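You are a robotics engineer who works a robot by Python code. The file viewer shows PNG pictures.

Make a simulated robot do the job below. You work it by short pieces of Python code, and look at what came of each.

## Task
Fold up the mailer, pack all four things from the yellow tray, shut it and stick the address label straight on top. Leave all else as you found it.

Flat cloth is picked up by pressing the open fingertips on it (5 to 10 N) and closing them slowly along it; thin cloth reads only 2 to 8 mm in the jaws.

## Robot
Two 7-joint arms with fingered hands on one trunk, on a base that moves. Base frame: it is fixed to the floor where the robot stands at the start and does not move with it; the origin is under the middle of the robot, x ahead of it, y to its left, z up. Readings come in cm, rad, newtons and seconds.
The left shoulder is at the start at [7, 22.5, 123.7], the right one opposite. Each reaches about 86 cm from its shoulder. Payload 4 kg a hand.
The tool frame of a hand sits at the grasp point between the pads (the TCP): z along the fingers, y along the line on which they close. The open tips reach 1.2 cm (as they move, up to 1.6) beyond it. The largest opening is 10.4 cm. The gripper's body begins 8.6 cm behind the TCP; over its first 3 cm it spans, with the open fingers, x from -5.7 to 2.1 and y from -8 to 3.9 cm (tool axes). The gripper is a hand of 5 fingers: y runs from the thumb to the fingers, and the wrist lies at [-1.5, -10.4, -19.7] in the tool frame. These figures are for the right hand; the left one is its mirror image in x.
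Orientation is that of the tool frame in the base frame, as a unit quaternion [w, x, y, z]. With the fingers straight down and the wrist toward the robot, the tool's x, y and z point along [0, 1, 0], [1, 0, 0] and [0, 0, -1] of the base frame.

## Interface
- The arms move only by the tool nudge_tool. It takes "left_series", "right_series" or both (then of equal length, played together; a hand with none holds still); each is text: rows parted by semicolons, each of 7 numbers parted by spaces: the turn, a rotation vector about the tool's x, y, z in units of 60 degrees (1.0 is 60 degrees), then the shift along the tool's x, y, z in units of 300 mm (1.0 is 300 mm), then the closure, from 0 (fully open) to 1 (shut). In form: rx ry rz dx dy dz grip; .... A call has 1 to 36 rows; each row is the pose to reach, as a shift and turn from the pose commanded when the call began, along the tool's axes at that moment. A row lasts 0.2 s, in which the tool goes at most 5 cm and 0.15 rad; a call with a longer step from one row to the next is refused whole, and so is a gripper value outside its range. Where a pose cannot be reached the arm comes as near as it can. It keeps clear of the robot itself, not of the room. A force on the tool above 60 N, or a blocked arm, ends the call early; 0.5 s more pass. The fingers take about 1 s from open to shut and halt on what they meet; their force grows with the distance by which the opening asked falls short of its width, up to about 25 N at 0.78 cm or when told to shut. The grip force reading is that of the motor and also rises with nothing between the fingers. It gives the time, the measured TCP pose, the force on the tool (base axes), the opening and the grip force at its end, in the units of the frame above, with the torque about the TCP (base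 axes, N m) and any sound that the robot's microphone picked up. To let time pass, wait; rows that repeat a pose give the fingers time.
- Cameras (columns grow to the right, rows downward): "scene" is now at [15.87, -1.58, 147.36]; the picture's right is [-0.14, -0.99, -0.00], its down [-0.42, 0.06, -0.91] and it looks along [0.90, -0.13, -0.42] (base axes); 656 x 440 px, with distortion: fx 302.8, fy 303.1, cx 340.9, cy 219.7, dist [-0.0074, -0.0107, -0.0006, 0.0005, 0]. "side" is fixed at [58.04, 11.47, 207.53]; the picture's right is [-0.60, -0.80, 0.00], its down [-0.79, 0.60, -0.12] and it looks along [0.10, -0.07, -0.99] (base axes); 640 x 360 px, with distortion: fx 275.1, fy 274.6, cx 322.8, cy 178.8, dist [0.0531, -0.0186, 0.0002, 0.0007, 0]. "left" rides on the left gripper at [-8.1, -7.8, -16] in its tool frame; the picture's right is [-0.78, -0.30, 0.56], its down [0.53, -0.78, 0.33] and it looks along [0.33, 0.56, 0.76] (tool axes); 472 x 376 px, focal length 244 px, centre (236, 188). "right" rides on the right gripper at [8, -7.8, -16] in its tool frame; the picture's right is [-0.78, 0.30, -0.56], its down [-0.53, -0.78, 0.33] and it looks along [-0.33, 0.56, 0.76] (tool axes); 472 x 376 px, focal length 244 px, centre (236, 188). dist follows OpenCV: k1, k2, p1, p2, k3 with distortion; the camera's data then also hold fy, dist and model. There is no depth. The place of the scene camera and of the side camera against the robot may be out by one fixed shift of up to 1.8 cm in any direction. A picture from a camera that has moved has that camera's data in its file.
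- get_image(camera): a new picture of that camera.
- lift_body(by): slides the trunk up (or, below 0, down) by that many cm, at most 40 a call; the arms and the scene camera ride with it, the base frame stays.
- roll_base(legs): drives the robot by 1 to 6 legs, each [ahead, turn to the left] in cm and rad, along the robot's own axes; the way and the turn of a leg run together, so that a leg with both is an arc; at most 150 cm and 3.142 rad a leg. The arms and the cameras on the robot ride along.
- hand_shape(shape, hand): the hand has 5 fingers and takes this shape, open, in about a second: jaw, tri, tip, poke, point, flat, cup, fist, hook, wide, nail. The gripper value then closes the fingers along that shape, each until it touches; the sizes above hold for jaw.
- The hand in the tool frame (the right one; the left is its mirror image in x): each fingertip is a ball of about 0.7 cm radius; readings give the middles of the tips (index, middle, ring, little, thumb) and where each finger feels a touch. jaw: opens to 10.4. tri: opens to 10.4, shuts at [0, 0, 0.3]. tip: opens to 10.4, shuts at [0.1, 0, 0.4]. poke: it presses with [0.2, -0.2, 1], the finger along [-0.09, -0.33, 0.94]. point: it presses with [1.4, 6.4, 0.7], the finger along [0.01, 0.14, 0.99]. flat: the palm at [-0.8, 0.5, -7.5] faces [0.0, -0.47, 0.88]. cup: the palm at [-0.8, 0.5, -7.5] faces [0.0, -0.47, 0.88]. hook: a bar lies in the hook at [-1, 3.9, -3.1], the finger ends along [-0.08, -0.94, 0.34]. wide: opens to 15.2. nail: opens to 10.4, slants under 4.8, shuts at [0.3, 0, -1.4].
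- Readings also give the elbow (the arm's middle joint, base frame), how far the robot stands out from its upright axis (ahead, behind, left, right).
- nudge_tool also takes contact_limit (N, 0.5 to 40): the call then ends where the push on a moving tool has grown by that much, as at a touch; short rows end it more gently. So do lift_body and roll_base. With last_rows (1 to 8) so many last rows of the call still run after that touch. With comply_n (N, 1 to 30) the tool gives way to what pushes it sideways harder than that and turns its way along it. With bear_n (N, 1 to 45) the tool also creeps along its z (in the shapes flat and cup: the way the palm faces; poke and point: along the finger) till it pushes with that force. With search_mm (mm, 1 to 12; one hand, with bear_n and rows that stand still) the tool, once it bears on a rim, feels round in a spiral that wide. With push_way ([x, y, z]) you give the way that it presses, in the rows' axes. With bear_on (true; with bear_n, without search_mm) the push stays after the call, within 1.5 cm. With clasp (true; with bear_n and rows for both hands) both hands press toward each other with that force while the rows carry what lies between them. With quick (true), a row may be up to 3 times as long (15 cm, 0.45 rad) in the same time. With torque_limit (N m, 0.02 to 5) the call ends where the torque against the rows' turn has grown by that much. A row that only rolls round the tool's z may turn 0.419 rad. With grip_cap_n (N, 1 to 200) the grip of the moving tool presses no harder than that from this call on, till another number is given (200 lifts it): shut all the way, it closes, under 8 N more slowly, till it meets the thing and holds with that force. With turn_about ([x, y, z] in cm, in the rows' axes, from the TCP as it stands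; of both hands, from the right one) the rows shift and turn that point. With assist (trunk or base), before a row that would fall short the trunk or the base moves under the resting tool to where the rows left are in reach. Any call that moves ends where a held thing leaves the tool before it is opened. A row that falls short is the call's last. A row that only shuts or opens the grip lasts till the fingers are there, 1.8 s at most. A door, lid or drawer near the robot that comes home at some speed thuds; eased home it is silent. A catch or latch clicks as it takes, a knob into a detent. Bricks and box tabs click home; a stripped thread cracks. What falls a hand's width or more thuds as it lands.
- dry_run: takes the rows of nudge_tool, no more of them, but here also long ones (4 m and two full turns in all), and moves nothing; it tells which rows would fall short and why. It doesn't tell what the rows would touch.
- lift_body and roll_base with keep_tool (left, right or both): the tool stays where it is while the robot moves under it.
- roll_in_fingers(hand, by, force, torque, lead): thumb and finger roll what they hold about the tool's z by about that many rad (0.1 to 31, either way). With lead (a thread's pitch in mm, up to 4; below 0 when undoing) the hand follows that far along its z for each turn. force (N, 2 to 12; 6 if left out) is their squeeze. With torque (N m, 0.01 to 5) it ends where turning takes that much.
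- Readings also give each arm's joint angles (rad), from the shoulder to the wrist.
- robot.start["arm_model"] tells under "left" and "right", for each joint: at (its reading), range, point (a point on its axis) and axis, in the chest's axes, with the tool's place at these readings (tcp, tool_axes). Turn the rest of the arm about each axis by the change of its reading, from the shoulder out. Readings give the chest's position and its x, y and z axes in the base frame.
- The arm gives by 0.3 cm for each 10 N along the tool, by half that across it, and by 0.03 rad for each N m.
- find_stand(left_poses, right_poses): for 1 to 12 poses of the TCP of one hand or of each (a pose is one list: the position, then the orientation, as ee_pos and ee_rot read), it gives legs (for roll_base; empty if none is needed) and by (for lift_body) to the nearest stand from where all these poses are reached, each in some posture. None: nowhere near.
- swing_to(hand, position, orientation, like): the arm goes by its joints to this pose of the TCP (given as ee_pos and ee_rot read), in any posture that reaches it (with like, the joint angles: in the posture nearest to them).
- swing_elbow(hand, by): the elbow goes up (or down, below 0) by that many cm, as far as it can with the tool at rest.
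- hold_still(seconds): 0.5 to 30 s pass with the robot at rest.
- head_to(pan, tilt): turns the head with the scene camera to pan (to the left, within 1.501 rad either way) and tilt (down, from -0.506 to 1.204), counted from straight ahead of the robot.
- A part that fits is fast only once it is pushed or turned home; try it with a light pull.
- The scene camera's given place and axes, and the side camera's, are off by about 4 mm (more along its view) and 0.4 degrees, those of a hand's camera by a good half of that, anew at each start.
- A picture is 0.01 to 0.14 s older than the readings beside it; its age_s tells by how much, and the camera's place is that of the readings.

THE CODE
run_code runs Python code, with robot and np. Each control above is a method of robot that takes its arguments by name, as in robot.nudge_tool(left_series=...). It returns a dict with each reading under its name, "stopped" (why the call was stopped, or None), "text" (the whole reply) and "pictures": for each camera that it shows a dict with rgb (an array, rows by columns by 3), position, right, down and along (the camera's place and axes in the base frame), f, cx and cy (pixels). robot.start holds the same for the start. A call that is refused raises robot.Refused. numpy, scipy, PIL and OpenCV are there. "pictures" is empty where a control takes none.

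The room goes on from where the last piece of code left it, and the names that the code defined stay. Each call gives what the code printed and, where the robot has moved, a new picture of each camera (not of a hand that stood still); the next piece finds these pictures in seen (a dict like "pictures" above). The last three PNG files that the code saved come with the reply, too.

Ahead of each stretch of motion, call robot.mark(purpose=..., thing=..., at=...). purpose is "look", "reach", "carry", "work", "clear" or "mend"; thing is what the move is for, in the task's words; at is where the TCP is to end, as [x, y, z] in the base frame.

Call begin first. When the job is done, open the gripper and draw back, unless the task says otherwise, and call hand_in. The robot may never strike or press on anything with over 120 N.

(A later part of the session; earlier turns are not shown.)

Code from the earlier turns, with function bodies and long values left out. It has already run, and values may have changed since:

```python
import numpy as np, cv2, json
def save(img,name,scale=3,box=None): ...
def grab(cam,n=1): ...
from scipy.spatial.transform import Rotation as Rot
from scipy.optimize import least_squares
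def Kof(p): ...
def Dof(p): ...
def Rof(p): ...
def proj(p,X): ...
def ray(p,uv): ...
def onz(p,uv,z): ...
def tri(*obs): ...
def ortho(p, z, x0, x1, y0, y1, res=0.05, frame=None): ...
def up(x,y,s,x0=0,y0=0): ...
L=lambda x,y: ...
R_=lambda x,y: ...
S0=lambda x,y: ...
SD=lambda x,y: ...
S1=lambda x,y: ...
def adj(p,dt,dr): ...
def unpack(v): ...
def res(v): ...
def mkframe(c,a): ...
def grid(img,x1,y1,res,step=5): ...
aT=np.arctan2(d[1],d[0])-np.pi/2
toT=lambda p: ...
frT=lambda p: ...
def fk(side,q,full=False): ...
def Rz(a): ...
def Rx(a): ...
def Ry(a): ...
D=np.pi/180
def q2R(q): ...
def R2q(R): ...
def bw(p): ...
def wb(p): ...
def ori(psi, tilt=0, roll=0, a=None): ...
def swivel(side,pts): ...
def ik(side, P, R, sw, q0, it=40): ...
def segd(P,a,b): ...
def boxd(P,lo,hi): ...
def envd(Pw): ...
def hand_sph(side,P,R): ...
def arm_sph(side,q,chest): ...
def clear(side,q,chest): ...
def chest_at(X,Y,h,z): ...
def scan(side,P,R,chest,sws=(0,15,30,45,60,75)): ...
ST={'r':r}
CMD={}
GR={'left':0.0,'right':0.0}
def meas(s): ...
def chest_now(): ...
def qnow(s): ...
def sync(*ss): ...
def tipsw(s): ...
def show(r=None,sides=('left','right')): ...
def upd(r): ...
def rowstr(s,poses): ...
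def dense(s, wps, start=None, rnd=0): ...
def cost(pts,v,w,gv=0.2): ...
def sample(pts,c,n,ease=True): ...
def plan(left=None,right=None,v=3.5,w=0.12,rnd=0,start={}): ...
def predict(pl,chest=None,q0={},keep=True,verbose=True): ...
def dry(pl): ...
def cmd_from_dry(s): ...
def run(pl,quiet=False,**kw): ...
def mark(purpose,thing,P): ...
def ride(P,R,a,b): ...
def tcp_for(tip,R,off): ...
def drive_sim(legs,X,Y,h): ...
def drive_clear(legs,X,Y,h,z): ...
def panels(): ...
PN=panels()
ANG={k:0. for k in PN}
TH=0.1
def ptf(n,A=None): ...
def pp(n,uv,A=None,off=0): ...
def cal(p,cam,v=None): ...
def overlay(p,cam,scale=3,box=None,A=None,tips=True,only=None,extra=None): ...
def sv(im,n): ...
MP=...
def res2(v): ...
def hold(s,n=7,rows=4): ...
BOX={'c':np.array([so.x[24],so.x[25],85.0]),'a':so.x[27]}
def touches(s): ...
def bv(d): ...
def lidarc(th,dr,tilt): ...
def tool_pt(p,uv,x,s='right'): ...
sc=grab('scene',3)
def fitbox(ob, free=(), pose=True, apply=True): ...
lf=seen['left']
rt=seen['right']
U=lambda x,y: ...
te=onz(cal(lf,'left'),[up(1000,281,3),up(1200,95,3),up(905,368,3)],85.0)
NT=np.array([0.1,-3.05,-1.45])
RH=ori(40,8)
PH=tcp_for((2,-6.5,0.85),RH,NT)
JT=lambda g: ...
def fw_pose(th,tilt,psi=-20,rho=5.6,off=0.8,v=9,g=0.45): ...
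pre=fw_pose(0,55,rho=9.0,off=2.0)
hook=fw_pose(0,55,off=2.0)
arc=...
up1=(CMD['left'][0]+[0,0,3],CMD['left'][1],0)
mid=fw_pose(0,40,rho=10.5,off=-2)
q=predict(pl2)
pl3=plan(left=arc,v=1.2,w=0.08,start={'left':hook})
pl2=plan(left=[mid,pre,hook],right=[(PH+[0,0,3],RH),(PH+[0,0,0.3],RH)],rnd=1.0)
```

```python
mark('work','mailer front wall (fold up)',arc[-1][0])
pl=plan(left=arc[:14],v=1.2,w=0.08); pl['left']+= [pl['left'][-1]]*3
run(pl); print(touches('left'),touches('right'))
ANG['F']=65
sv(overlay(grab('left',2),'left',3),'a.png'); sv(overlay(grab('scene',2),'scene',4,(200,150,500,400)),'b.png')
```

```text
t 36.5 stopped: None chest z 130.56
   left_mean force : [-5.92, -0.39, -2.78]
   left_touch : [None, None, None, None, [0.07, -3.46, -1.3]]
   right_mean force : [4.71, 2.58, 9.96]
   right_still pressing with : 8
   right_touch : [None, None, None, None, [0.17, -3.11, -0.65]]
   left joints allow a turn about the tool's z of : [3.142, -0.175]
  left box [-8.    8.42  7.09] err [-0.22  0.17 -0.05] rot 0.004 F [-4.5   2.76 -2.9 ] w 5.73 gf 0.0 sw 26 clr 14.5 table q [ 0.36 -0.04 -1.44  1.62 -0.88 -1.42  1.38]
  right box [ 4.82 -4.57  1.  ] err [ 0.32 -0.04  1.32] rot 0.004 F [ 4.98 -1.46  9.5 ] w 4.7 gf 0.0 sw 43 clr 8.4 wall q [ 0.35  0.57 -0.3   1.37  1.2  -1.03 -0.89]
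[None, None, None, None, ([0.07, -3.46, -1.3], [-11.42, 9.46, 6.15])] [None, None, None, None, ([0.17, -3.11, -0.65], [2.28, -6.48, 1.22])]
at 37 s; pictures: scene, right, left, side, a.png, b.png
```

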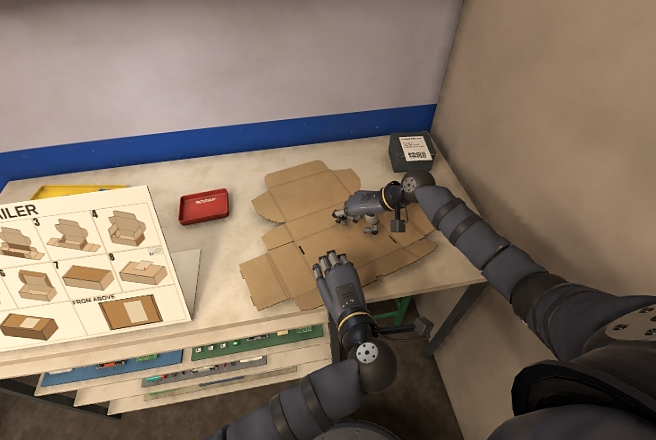

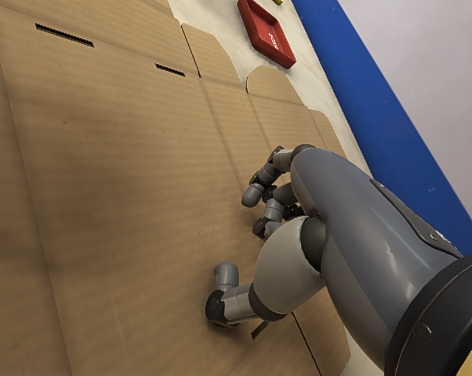

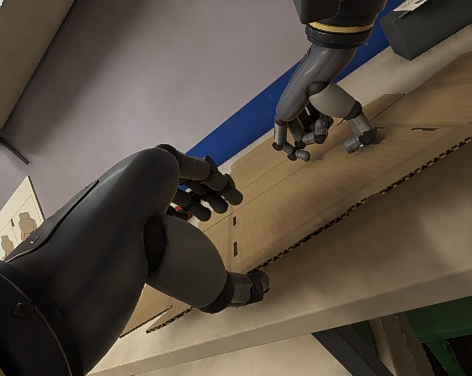

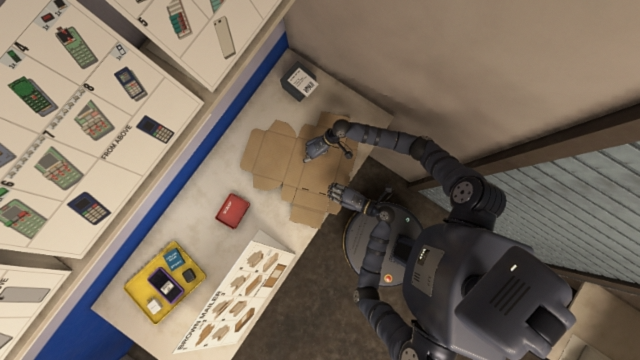

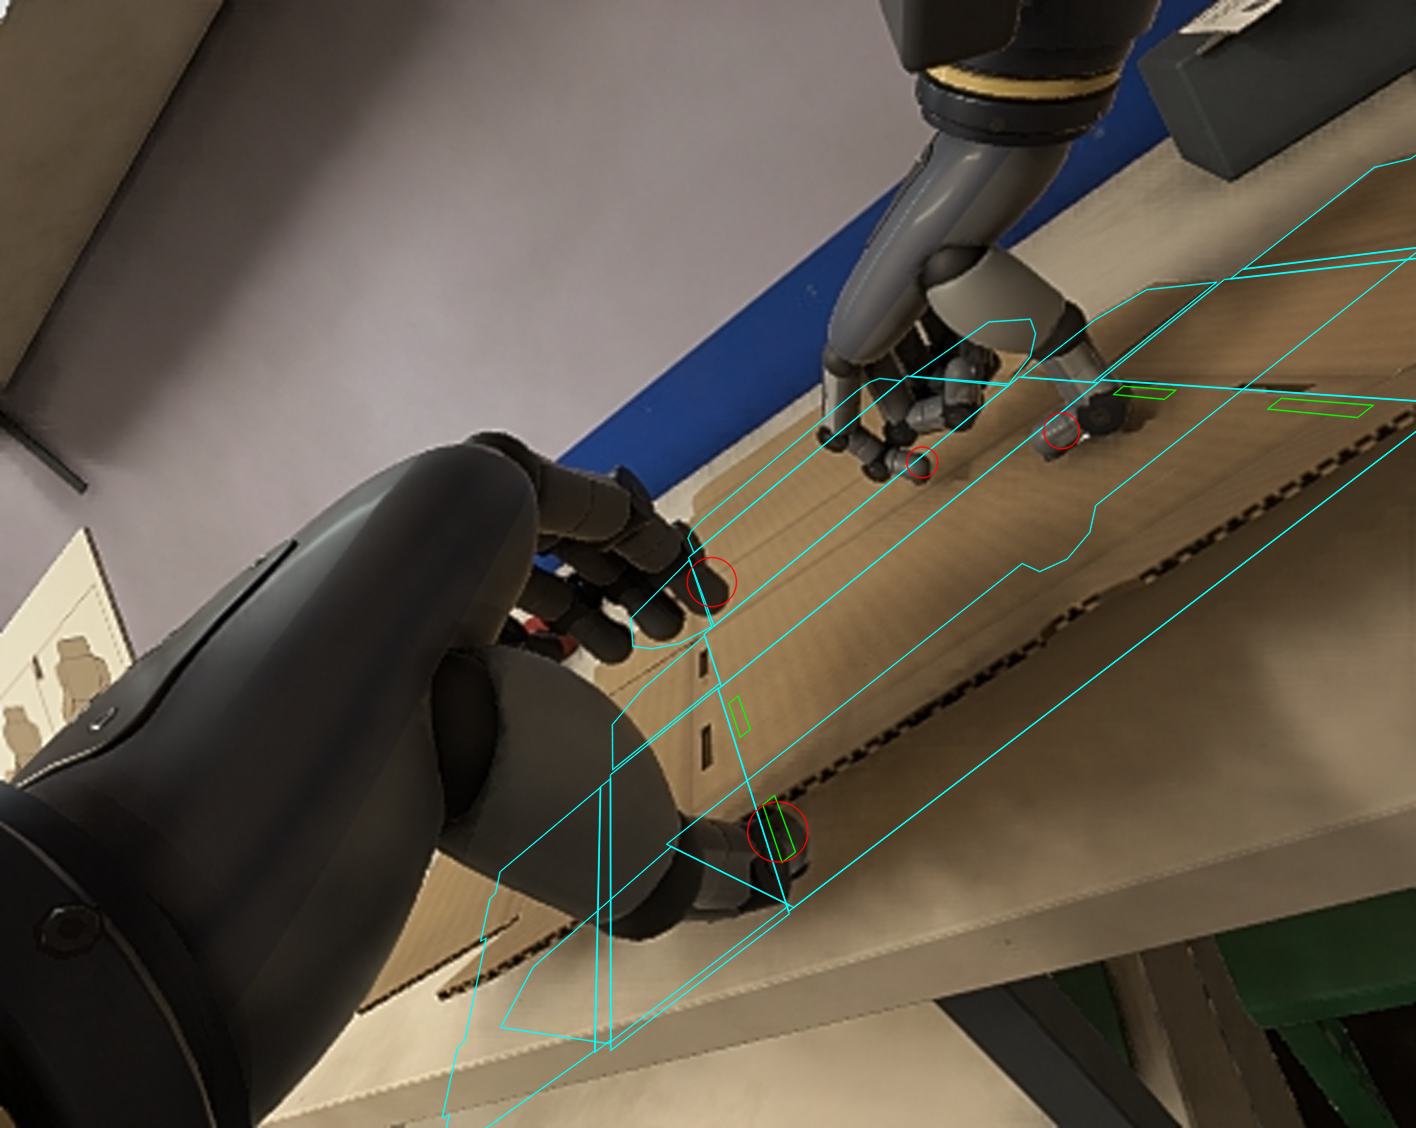

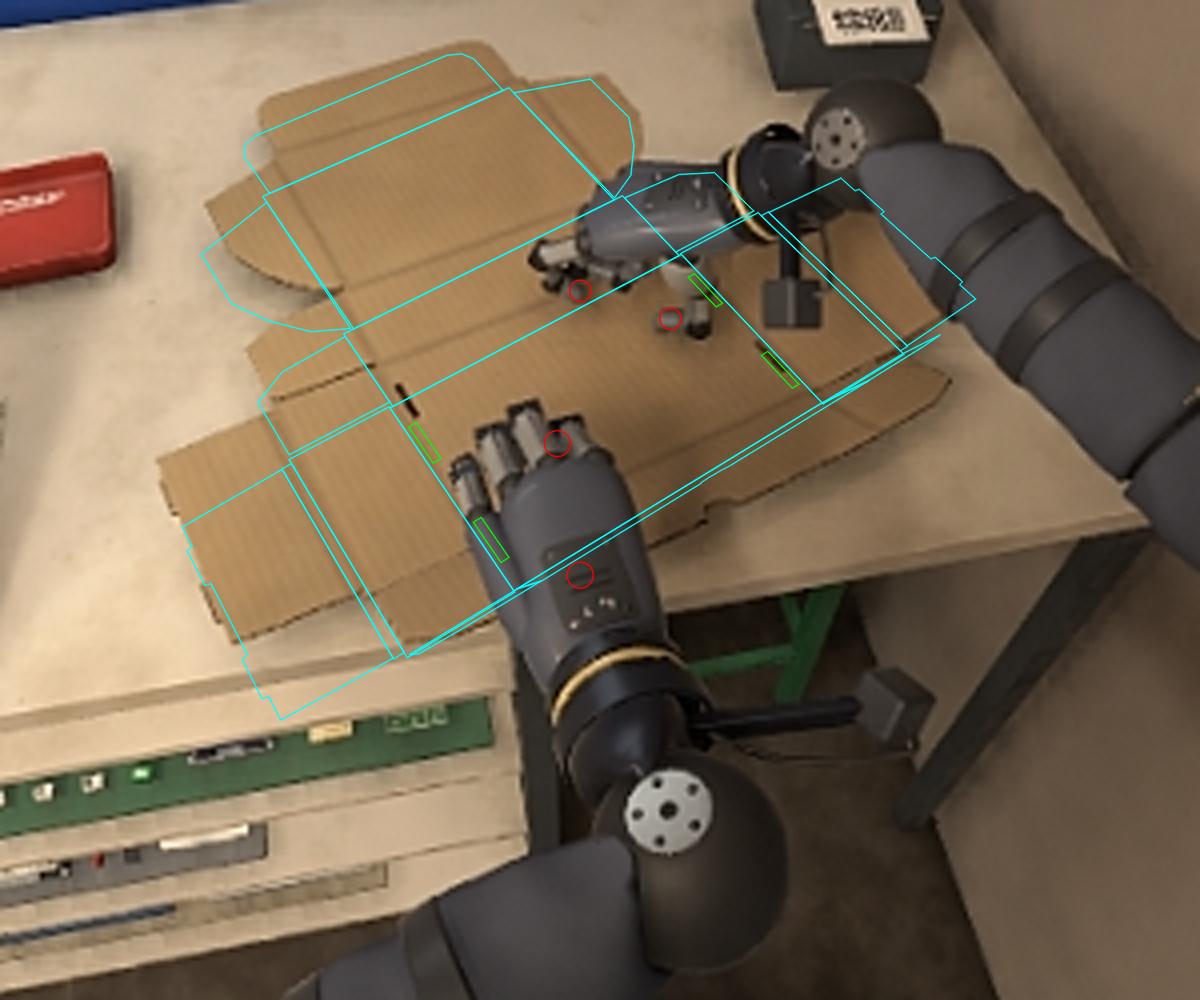

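```python
TILT=np.zeros(3)  # z lift, pitch(about v), roll(about u)
def ptf(n,A=None):
    A=A or ANG; par,h,ax,_=PN[n]
    if par is None: return Ry(A.get('pitch',0)*D)@Rx(A.get('roll',0)*D),np.array([0,0,TH+A.get('z',0)])
    Rp,tp=ptf(par,A); Rl=Rot.from_rotvec(np.array(ax)*A[n]*D).as_matrix(); h3=np.array([h[0],h[1],0.])
    return Rp@Rl,Rp@(h3-Rl@h3)+tp
ANG.update(z=1,pitch=10,roll=0,F=10)
sc=seen['scene']; lf=seen['left']; rt=seen['right']
fitbox([(sc,'scene','base',MP['slotBL'],U(406,400)),(sc,'scene','base',MP['slotFR'],U(770,357)),(sc,'scene','iL',MP['iwBL'],U(158,460)),(sc,'scene','iL',MP['iwFL'],U(233,641)),(sc,'scene','dL',MP['dL'],U(205,205)),(sc,'scene','eBL',(12.4,18.3),U(245,352)),
(sc,'scene','eFR',(-12.3,-18.3),U(950,380)),(sc,'scene','F',(-14.2,-1),U(738,503)),(sc,'scene','F',(-14.2,1),U(705,520)),(sc,'scene','lid',(28.7,-10.55),U(528,80)),(sc,'scene','dR',(26,-16.45),U(606,74)),
(lf,'left','base',MP['slotBL'],up(703,662,3)),(lf,'left','base',MP['slotFL'],up(706,747,3)),(lf,'left','base',MP['slotFR'],up(1277,386,3)),(lf,'left','F',(-14.2,-1),up(1143,576,3)),(lf,'left','F',(-14.2,1),up(1096,597,3)),(lf,'left','eFL',(-12.3,18.3),up(440,995,3)),(lf,'left','iL',MP['iwFL'],up(358,1010,3)),
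(rt,'right','base',MP['slotFL'],(65,35)),(rt,'right','base',MP['slotBL'],(170,70)),(rt,'right','base',MP['slotBR'],(261,329))],free=('z','pitch','roll','F','B','lid','oL'))
sv(overlay(sc,'scene',4,(200,150,500,400)),'b.png'); sv(overlay(rt,'right',3),'a.png')
print(pp('F',[(-14.2,9),(-7.4,9),(-7.4,-11),(-14.2,-11)]),pp('base',[(7.4,11),(7.4,-11)]),pp('lid',[(28.7,10),(28.7,-10)]),pp('iR',[(-7,-26),(7,-26)]))
```

```text
centre [74.33  1.32] T [ 70.78 -22.76] ang T 19.00 shift [1.1 0.1] {'z': np.float64(1.5), 'pitch': np.float64(6.3), 'roll': np.float64(4.7), 'F': np.float64(22.0), 'B': np.float64(6.2), 'lid': np.float64(0.5), 'oL': np.float64(0.3)} res [[1.0, 0.4], [0.7, 0.3], [0.3, 0.2], [0.3, 0.6], [0.3, -0.2], [0.8, -0.3], [0.5, -0.5], [0.5, 0.3], [1.2, -0.3], [-0.4, -0.5], [0.3, 1.0], [2.0, 0.6], [2.0, -0.1], [1.1, 0.4], [0.5, -0.4], [-13.6, 10.9], [-0.1, -0.3], [-0.6, 0.2], [0.6, -0.4], [0.1, -0.2], [0.9, -8.4]]
[[-13.27   8.76   6.34]
 [ -7.28   8.97   3.13]
 [ -7.45 -10.96   1.52]
 [-13.44 -11.17   4.73]] [[  7.45  10.96   1.68]
 [  7.26 -10.96  -0.1 ]] [[ 28.74   9.77   1.66]
 [ 28.57 -10.16   0.04]] [[ -7.19 -25.91   0.26]
 [  6.73 -25.91  -1.27]]
at 37 s; pictures: b.png, a.png
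```

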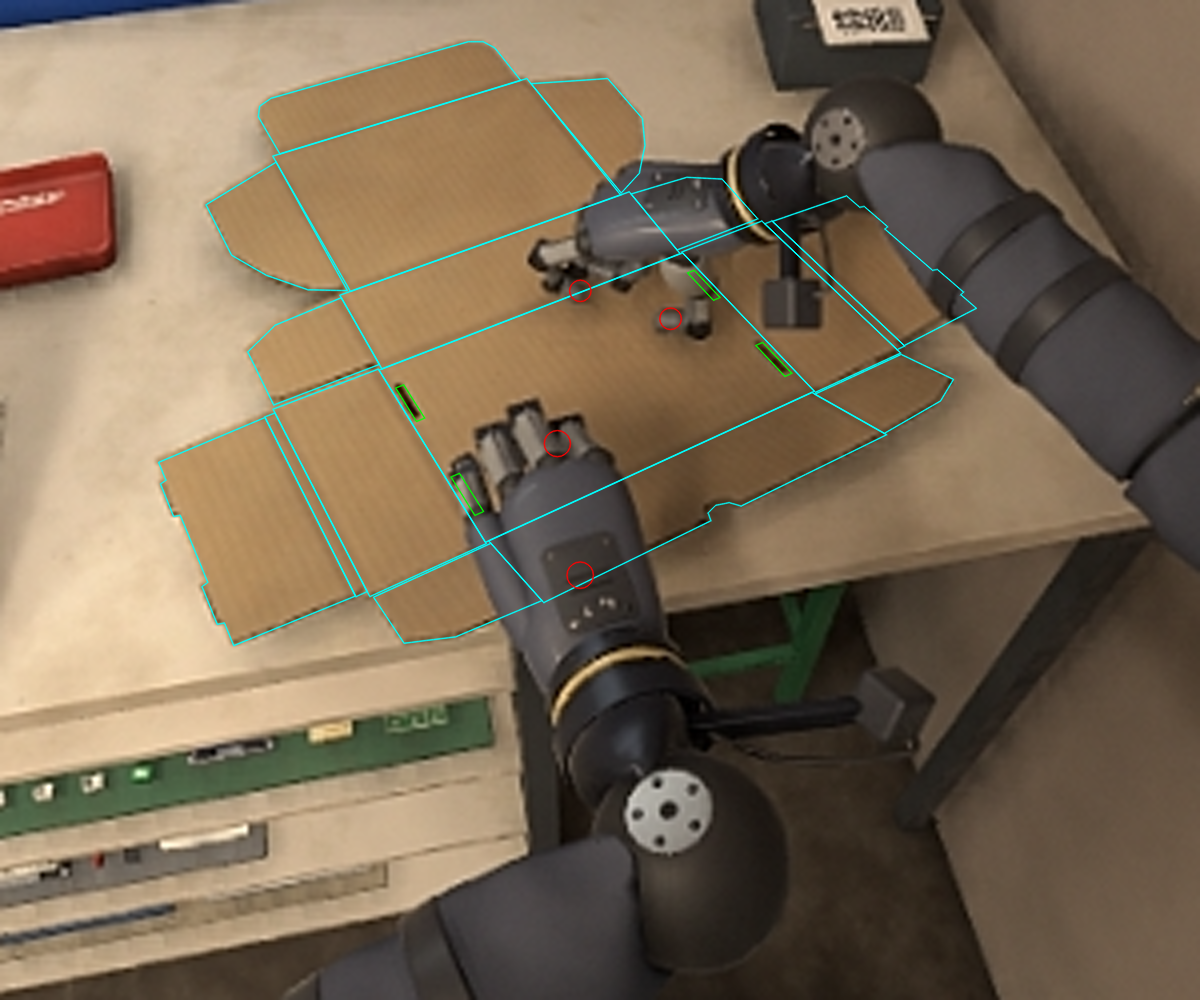

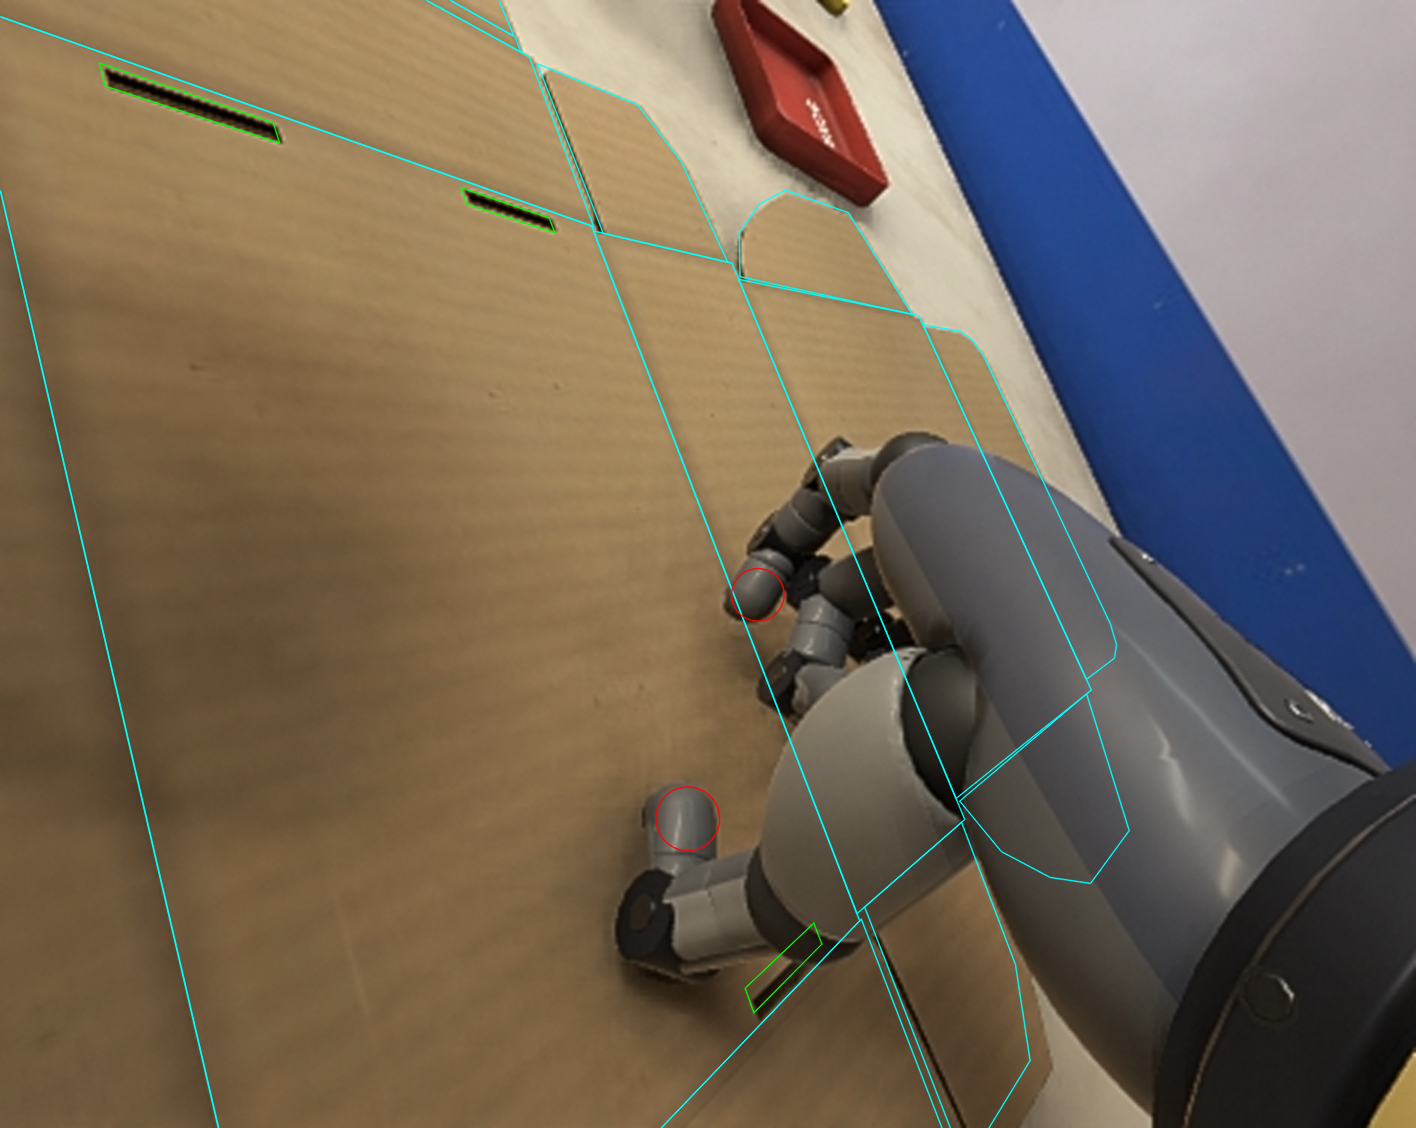

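```python
tgt=fw_pose(22,52,psi=-16,rho=5.4,off=1.1)
mark('mend','mailer front wall (let the base down)',tgt[0])
run(plan(left=[tgt],v=1.0,w=0.08),quiet=True)
CMD['right']=cmd_from_dry('right')
mark('work','mailer base (hold down)',PH)
hold('right',26,6); print(touches('left'),touches('right'),ST['r']['right_fingertips'])
ANG.update(z=0,pitch=0,roll=0,B=0,lid=0,oL=0,F=22)
sv(overlay(grab('left',2),'left',3),'a.png'); sv(overlay(grab('scene',2),'scene',4,(200,150,500,400)),'b.png')
```

```text
t 39.8 stopped: None chest z 130.68
   left_mean force : [0.51, 0.26, -2.47]
   left_touch : [None, None, None, None, [0.11, -3.2, -0.5]]
   right_mean force : [-4.71, -3.41, 21.21]
   right_still pressing with : 26
   right_touch : [None, None, None, None, [-0.37, -3.37, -0.75]]
   right joints allow a turn about the tool's z of : [1.92, -1.571]
  left box [-11.25   8.54   4.  ] err [-0.38  0.1  -0.11] rot 0.008 F [ 0.35 -0.53 -3.3 ] w 5.75 gf 0.0 sw 32 clr 12.5 table q [ 0.36  0.02 -1.63  1.44 -1.22 -1.39  1.74]
  right box [ 3.74 -4.34  0.05] err [0.08 0.08 1.48] rot 0.000 F [-6.62  1.09 26.7 ] w 4.6 gf 0.1 sw 43 clr 8.9 wall q [ 0.35  0.56 -0.31  1.35  1.18 -1.01 -0.89]
[None, None, None, None, ([0.11, -3.2, -0.5], [-13.48, 9.3, 1.77])] [None, None, None, None, ([-0.37, -3.37, -0.75], [1.48, -6.96, 0.38])] [[0.18, 3.03, -1.37], [-0.89, -0.41, -4.76], [-2.48, -0.72, -5.46], [-3.69, -0.83, -6.02], [0.06, -3.15, -1.48]]
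at 40 s; pictures: scene, right, left, side, a.png, b.png
```

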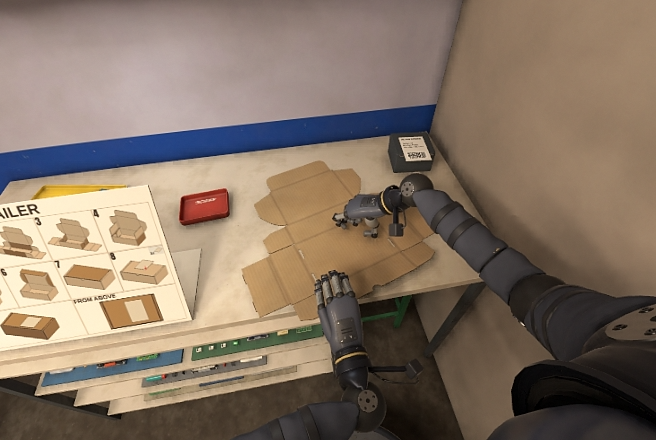

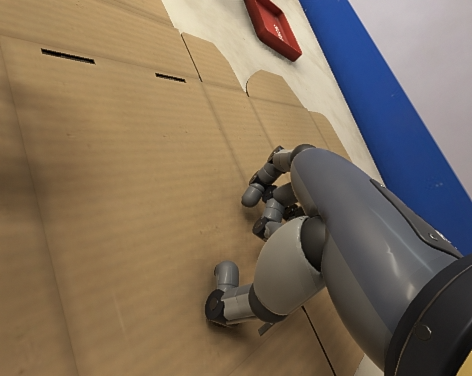

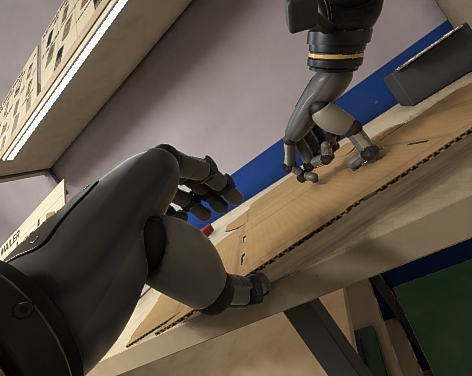

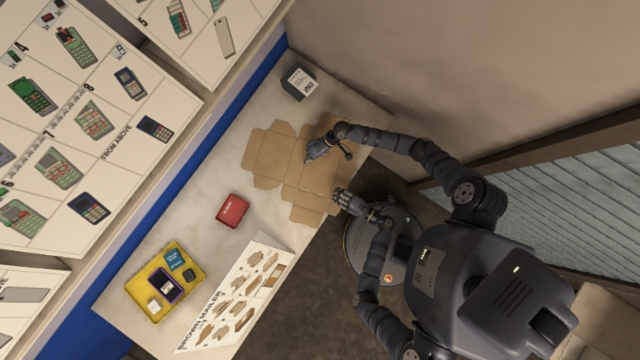

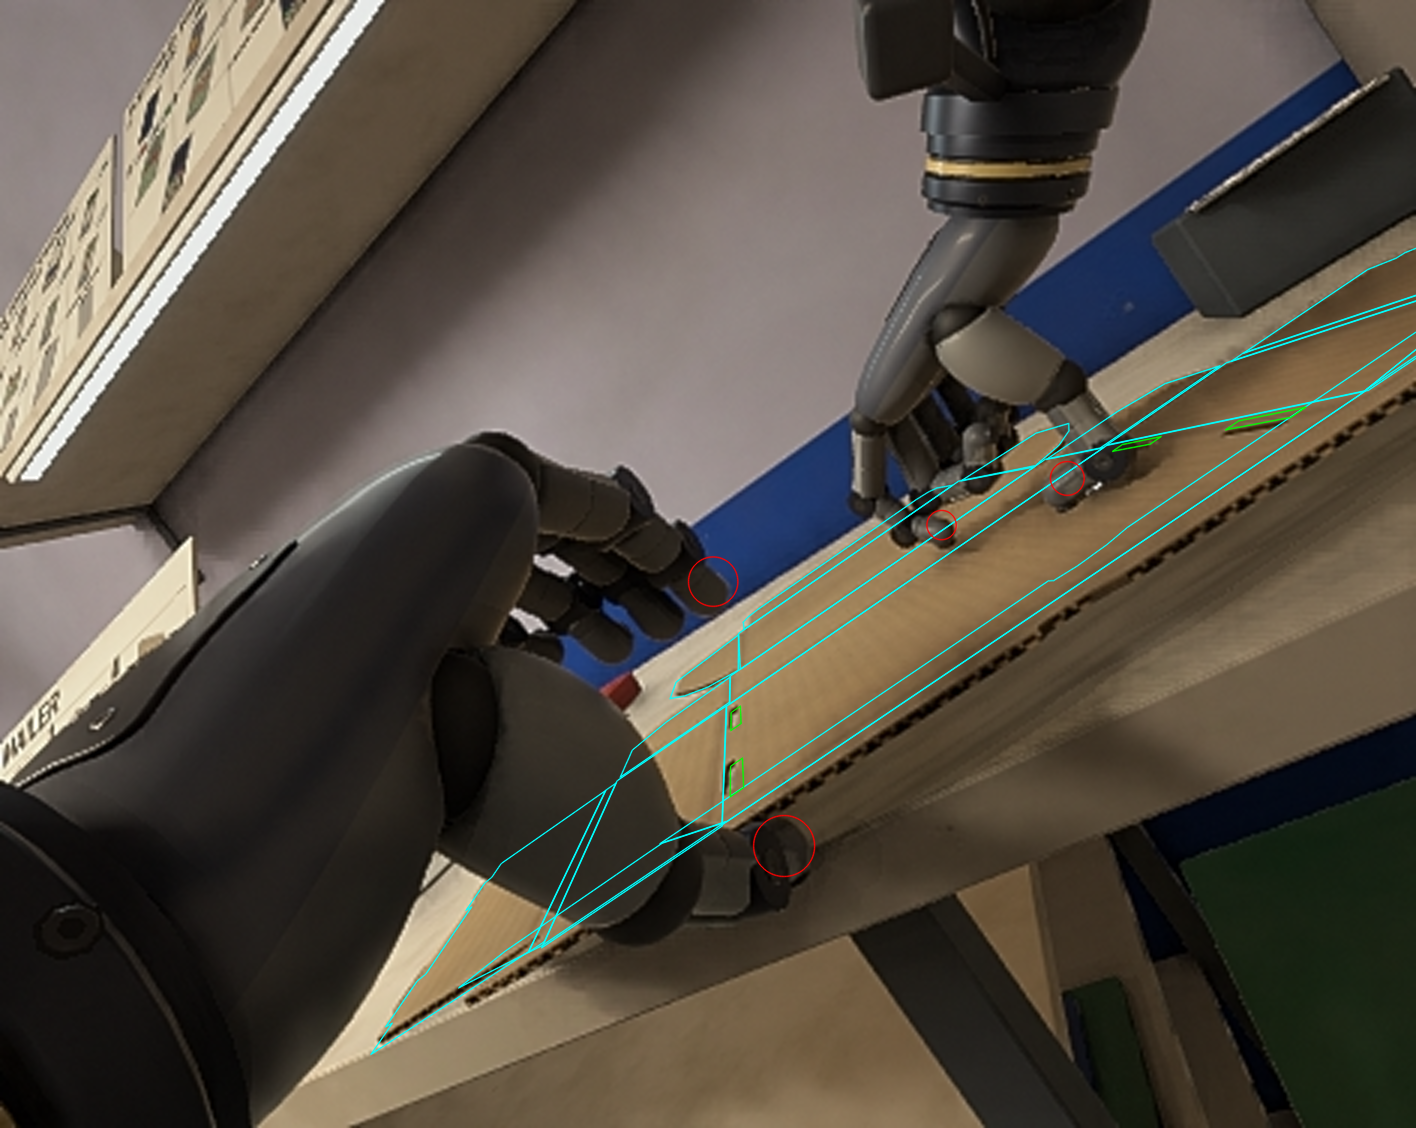

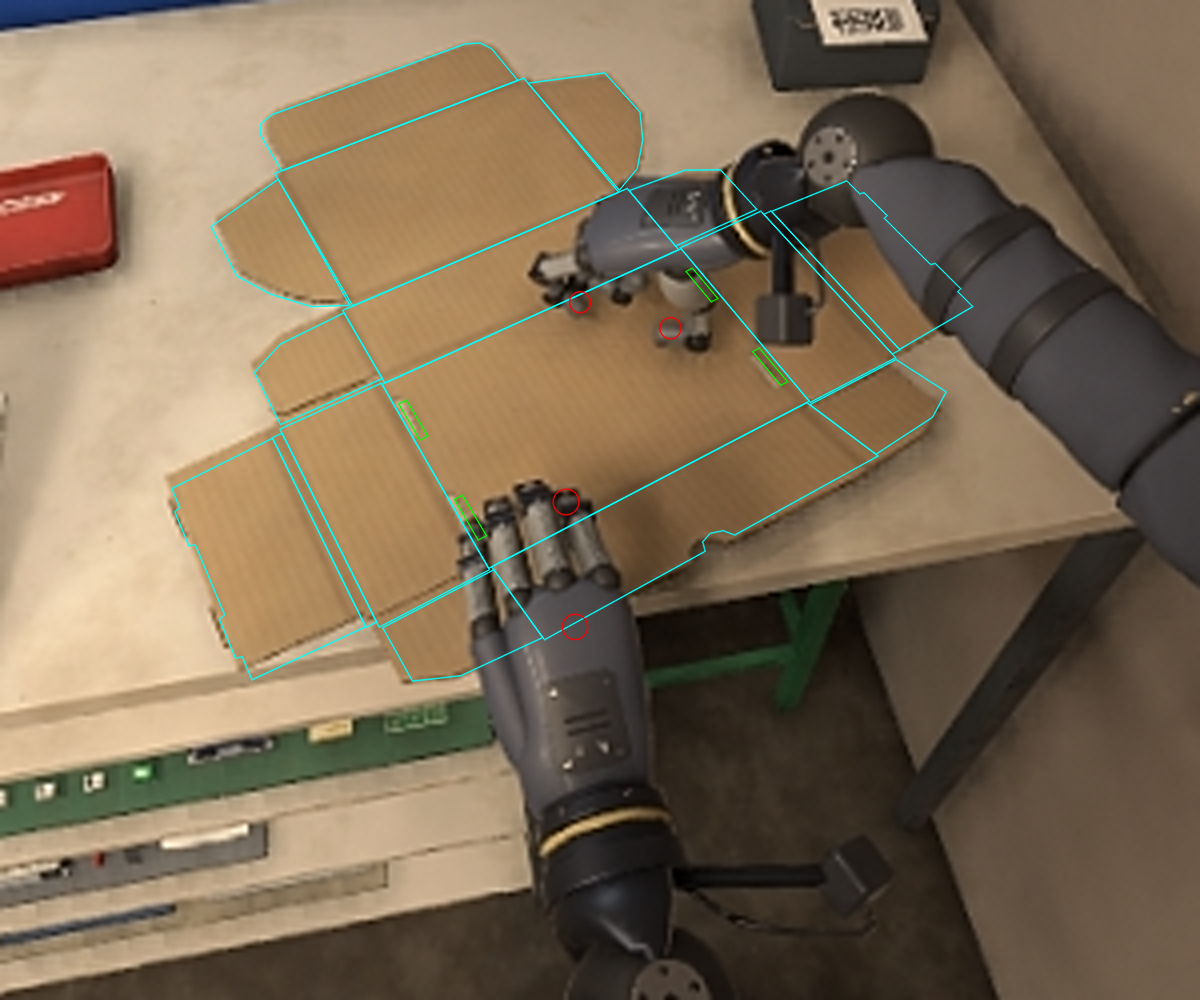

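```python
sc=seen['scene']; lf=seen['left']; rt=seen['right']
fitbox([(sc,'scene','base',MP['slotBL'],U(408,417)),(sc,'scene','iL',MP['iwBL'],U(166,477)),(sc,'scene','iL',MP['iwFL'],U(244,666)),(sc,'scene','dL',MP['dL'],U(211,222)),(sc,'scene','eBL',(12.4,18.3),U(251,366)),
(sc,'scene','eFR',(-12.3,-18.3),U(941,403)),(sc,'scene','F',(-14.2,-1),U(726,545)),(sc,'scene','F',(-14.2,1),U(693,562)),(sc,'scene','dR',(26,-16.45),U(607,73)),
(lf,'left','eFL',(-12.3,18.3),up(466,1000,3)),(lf,'left','iL',MP['iwFL'],up(380,1040,3)),(lf,'left','base',MP['slotFR'],up(1250,424,3)),
(rt,'right','base',MP['slotFL'],(68,56)),(rt,'right','base',MP['slotBL'],(170,77))],free=('F',))
print(wb(tipsw('left')[4]))
arc=[fw_pose(th,np.interp(th,[22,45,115],[52,48,10]),psi=np.interp(th,[22,115],[-16,-12]),rho=np.interp(th,[22,40],[5.6,5.4]),off=np.interp(th,[22,40],[1.1,0.8])) for th in range(25,116,5)]
mark('work','mailer front wall (fold up)',arc[-1][0])
pl=plan(left=arc[:10],v=0.9,w=0.08); pl['left']+= [pl['left'][-1]]*3
run(pl); print(touches('left'),touches('right'))
ANG['F']=70
sv(overlay(grab('left',2),'left',3),'a.png'); sv(overlay(grab('scene',2),'scene',4,(200,150,500,400)),'b.png')
```

```text
centre [74.38  1.58] T [ 70.91 -22.53] ang T 18.04 shift [0.2  0.17] {'F': np.float64(14.9)} res [[0.3, -0.5], [0.5, 0.7], [-0.2, 1.2], [0.4, -0.4], [0.4, -0.1], [0.0, -0.3], [0.3, -0.2], [1.1, -0.5], [0.1, -0.3], [-0.2, 0.3], [-2.0, 0.5], [1.3, -0.7], [2.1, -0.8], [1.8, -1.0]]
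[-13.57   8.73   0.85]
t 42.4 stopped: None chest z 130.81
   left_mean force : [-3.13, 0.3, -4.21]
   left_touch : [None, None, None, None, [0.2, -3.02, 0.3]]
   right_mean force : [-2.34, 0.93, 25.31]
   right_still pressing with : 26
   right_touch : [None, None, None, None, [-0.27, -3.27, -0.68]]
   left joints allow a turn about the tool's z of : [2.094, -0.349]
  left box [-7.55  8.52  7.24] err [-0.32  0.2   0.08] rot 0.006 F [-1.98  2.36 -3.5 ] w 5.64 gf 0.1 sw 32 clr 13.8 table q [ 0.44  0.03 -1.43  1.65 -0.77 -1.35  1.38]
  right box [ 3.79 -4.26  0.02] err [0.25 0.28 1.45] rot 0.007 F [-0.62  1.84 25.4 ] w 4.66 gf 0.1 sw 43 clr 9.0 wall q [ 0.35  0.55 -0.31  1.34  1.19 -1.01 -0.9 ]
[None, None, None, None, ([0.2, -3.02, 0.3], [-9.75, 9.28, 5.28])] [None, None, None, None, ([-0.27, -3.27, -0.68], [1.59, -6.78, 0.28])]
at 42 s; pictures: scene, left, side, a.png, b.png
```

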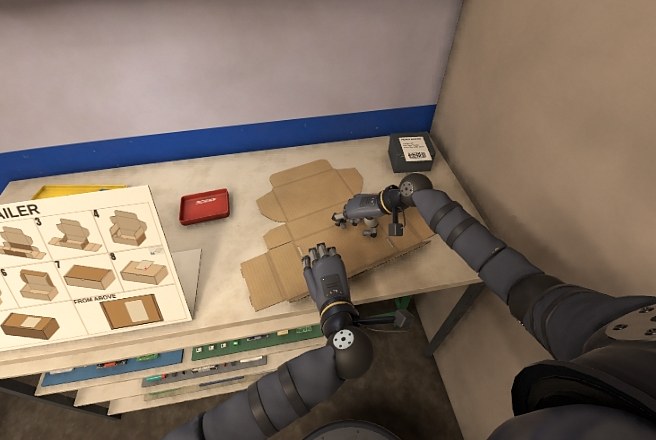

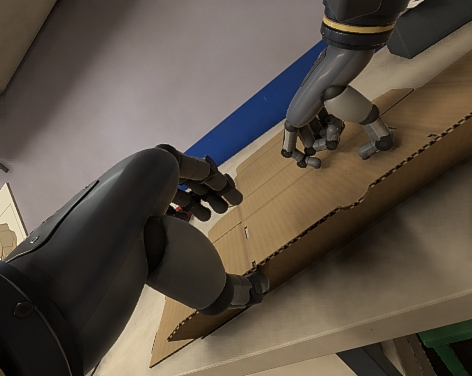

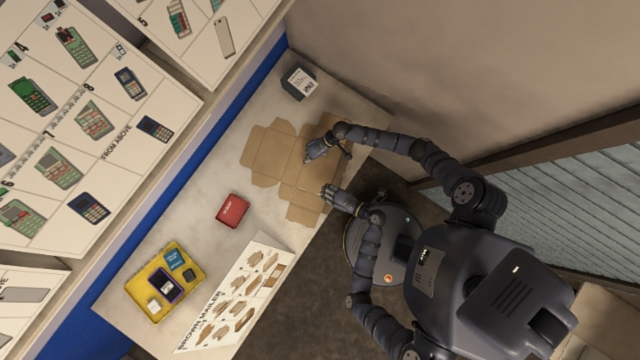

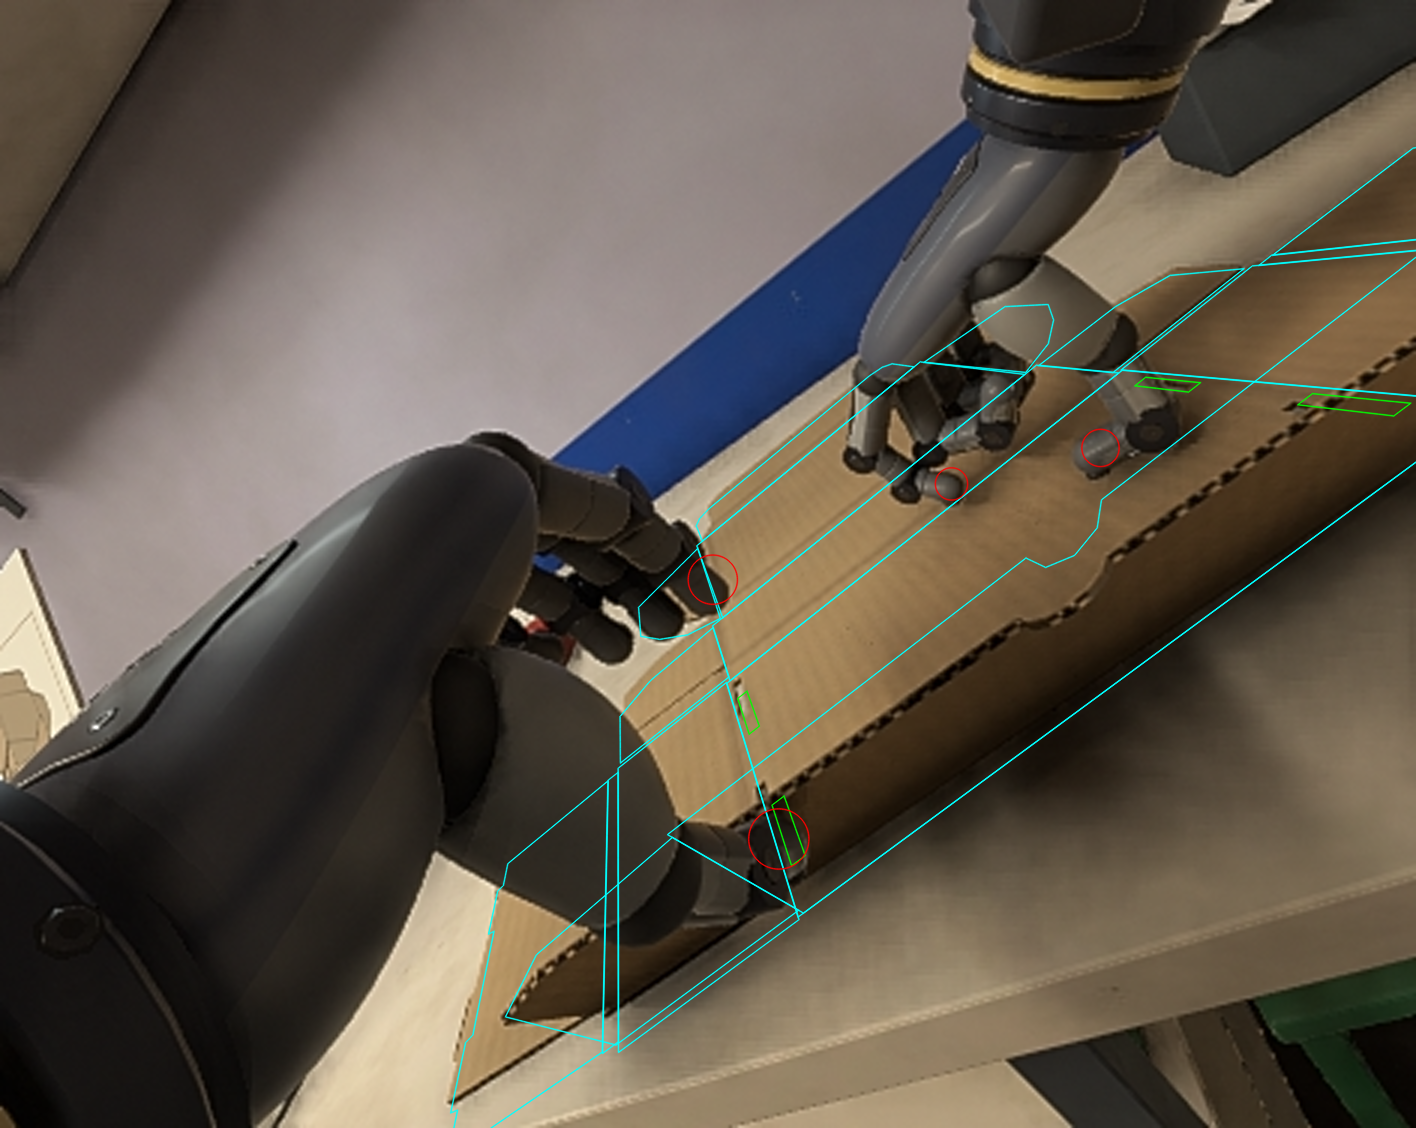

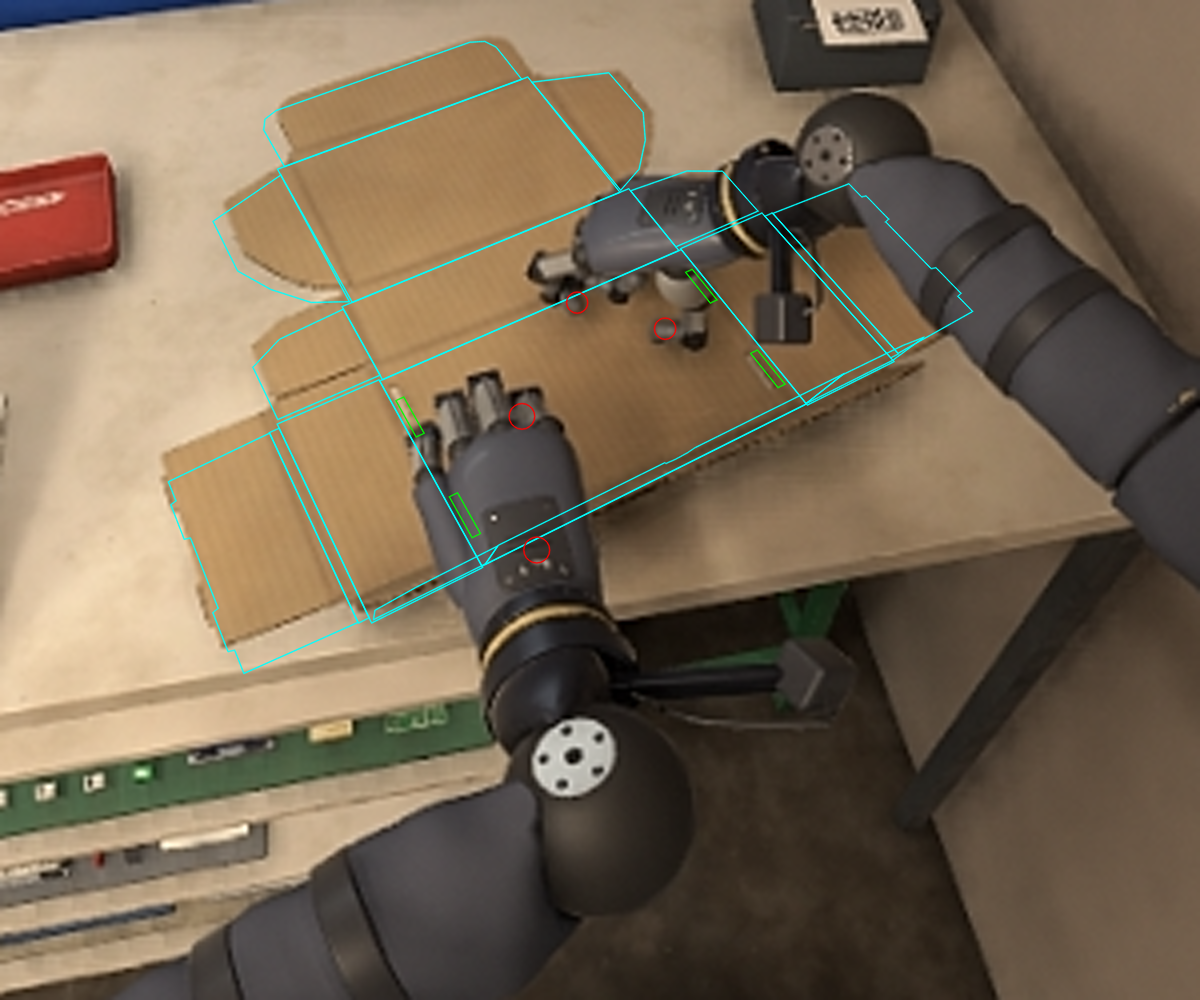

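```python
sc=seen['scene']; lf=seen['left']
fitbox([(sc,'scene','base',MP['slotBL'],U(405,405)),(sc,'scene','iL',MP['iwBL'],U(163,456)),(sc,'scene','iL',MP['iwFL'],U(224,645)),(sc,'scene','dL',MP['dL'],U(226,207)),(sc,'scene','eBL',(12.4,18.3),U(253,351)),
(sc,'scene','eFR',(-12.3,-18.3),U(922,364)),(sc,'scene','dR',(26,-16.45),U(619,71)),(sc,'scene','base',MP['slotFR'],U(763,372)),
(lf,'left','F',(-14.2,-1),up(1110,557,3)),(lf,'left','F',(-14.2,1),up(1017,621,3)),(lf,'left','eFL',(-12.3,18.3),up(502,1022,3)),(lf,'left','iL',MP['iwFL'],up(450,1104,3)),(lf,'left','base',MP['slotBR'],up(1160,380,3))],free=('F',))
print(wb(tipsw('left')[4]))
ths=np.arange(65,123,4.75)
arc=[fw_pose(th,np.interp(th,[60,122],[35,8]),psi=np.interp(th,[60,122],[-13,-20]),rho=5.5,off=np.interp(th,[60,122],[0.7,0.55]),v=np.interp(th,[60,122],[9,4.5]),g=np.interp(th,[60,122],[0.45,0.6])) for th in ths]
pl=plan(left=arc,v=0.8,w=0.08); pl['left']+= [pl['left'][-1]]*3
predict(pl); t=dry(pl)
mark('work','mailer front wall (fold up)',arc[-1][0])
if t.startswith('every'): run(pl); print(touches('left'),touches('right'))
ANG['F']=120
sv(overlay(grab('left',2),'left',3),'a.png'); sv(overlay(grab('scene',2),'scene',4,(200,150,500,400)),'b.png')
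```

```text
centre [74.67  2.12] T [ 71.35 -22.11] ang T 15.04 shift [0.55 0.26] {'F': np.float64(56.5)} res [[-0.7, -0.5], [-0.3, -0.0], [-0.3, 0.5], [-1.0, -1.1], [-0.4, -0.9], [0.6, -0.3], [0.8, -0.1], [-0.6, -0.3], [-0.7, 0.7], [3.6, -1.6], [0.1, -0.0], [-0.8, 0.1], [1.1, 1.4]]
[-11.23   8.47   4.89]
 pred left 15 rows clr (np.float64(13.2), 'table', 1) jmargin (np.float64(0.24), 2, 11) ikerr 0.001 sw 32 [ 0.63 -0.16 -1.15  1.35 -0.09 -1.24  0.92]
 dry: every row is in reach
t 45.9 stopped: None chest z 130.78
   left_mean force : [-3.74, -0.44, 1.65]
   left_touch : [None, None, None, None, [0.33, -2.63, 0.63]]
   right_mean force : [1.1, 3.16, 24.9]
   right_still pressing with : 26
   right_touch : [None, None, None, None, [-0.4, -3.38, -0.62]]
   left joints allow a turn about the tool's z of : [2.094, -0.349]
  left box [-2.79  3.7   5.89] err [-0.45  0.15  0.19] rot 0.006 F [-4.32  1.1  -0.7 ] w 4.37 gf 0.0 sw 49 clr 15.1 table q [ 0.8  -0.09 -1.37  1.38  0.07 -1.25  1.13]
  right box [ 3.59 -4.44 -0.04] err [0.35 0.2  1.39] rot 0.012 F [ 3.5   1.99 25.5 ] w 4.67 gf 0.1 sw 43 clr 9.1 wall q [ 0.36  0.55 -0.31  1.34  1.19 -1.01 -0.91]
[None, None, None, None, ([0.33, -2.63, 0.63], [-5.04, 4.88, 4.91])] [None, None, None, None, ([-0.4, -3.38, -0.62], [1.56, -7.23, 0.13])]
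at 46 s; pictures: scene, left, side, a.png, b.png
```

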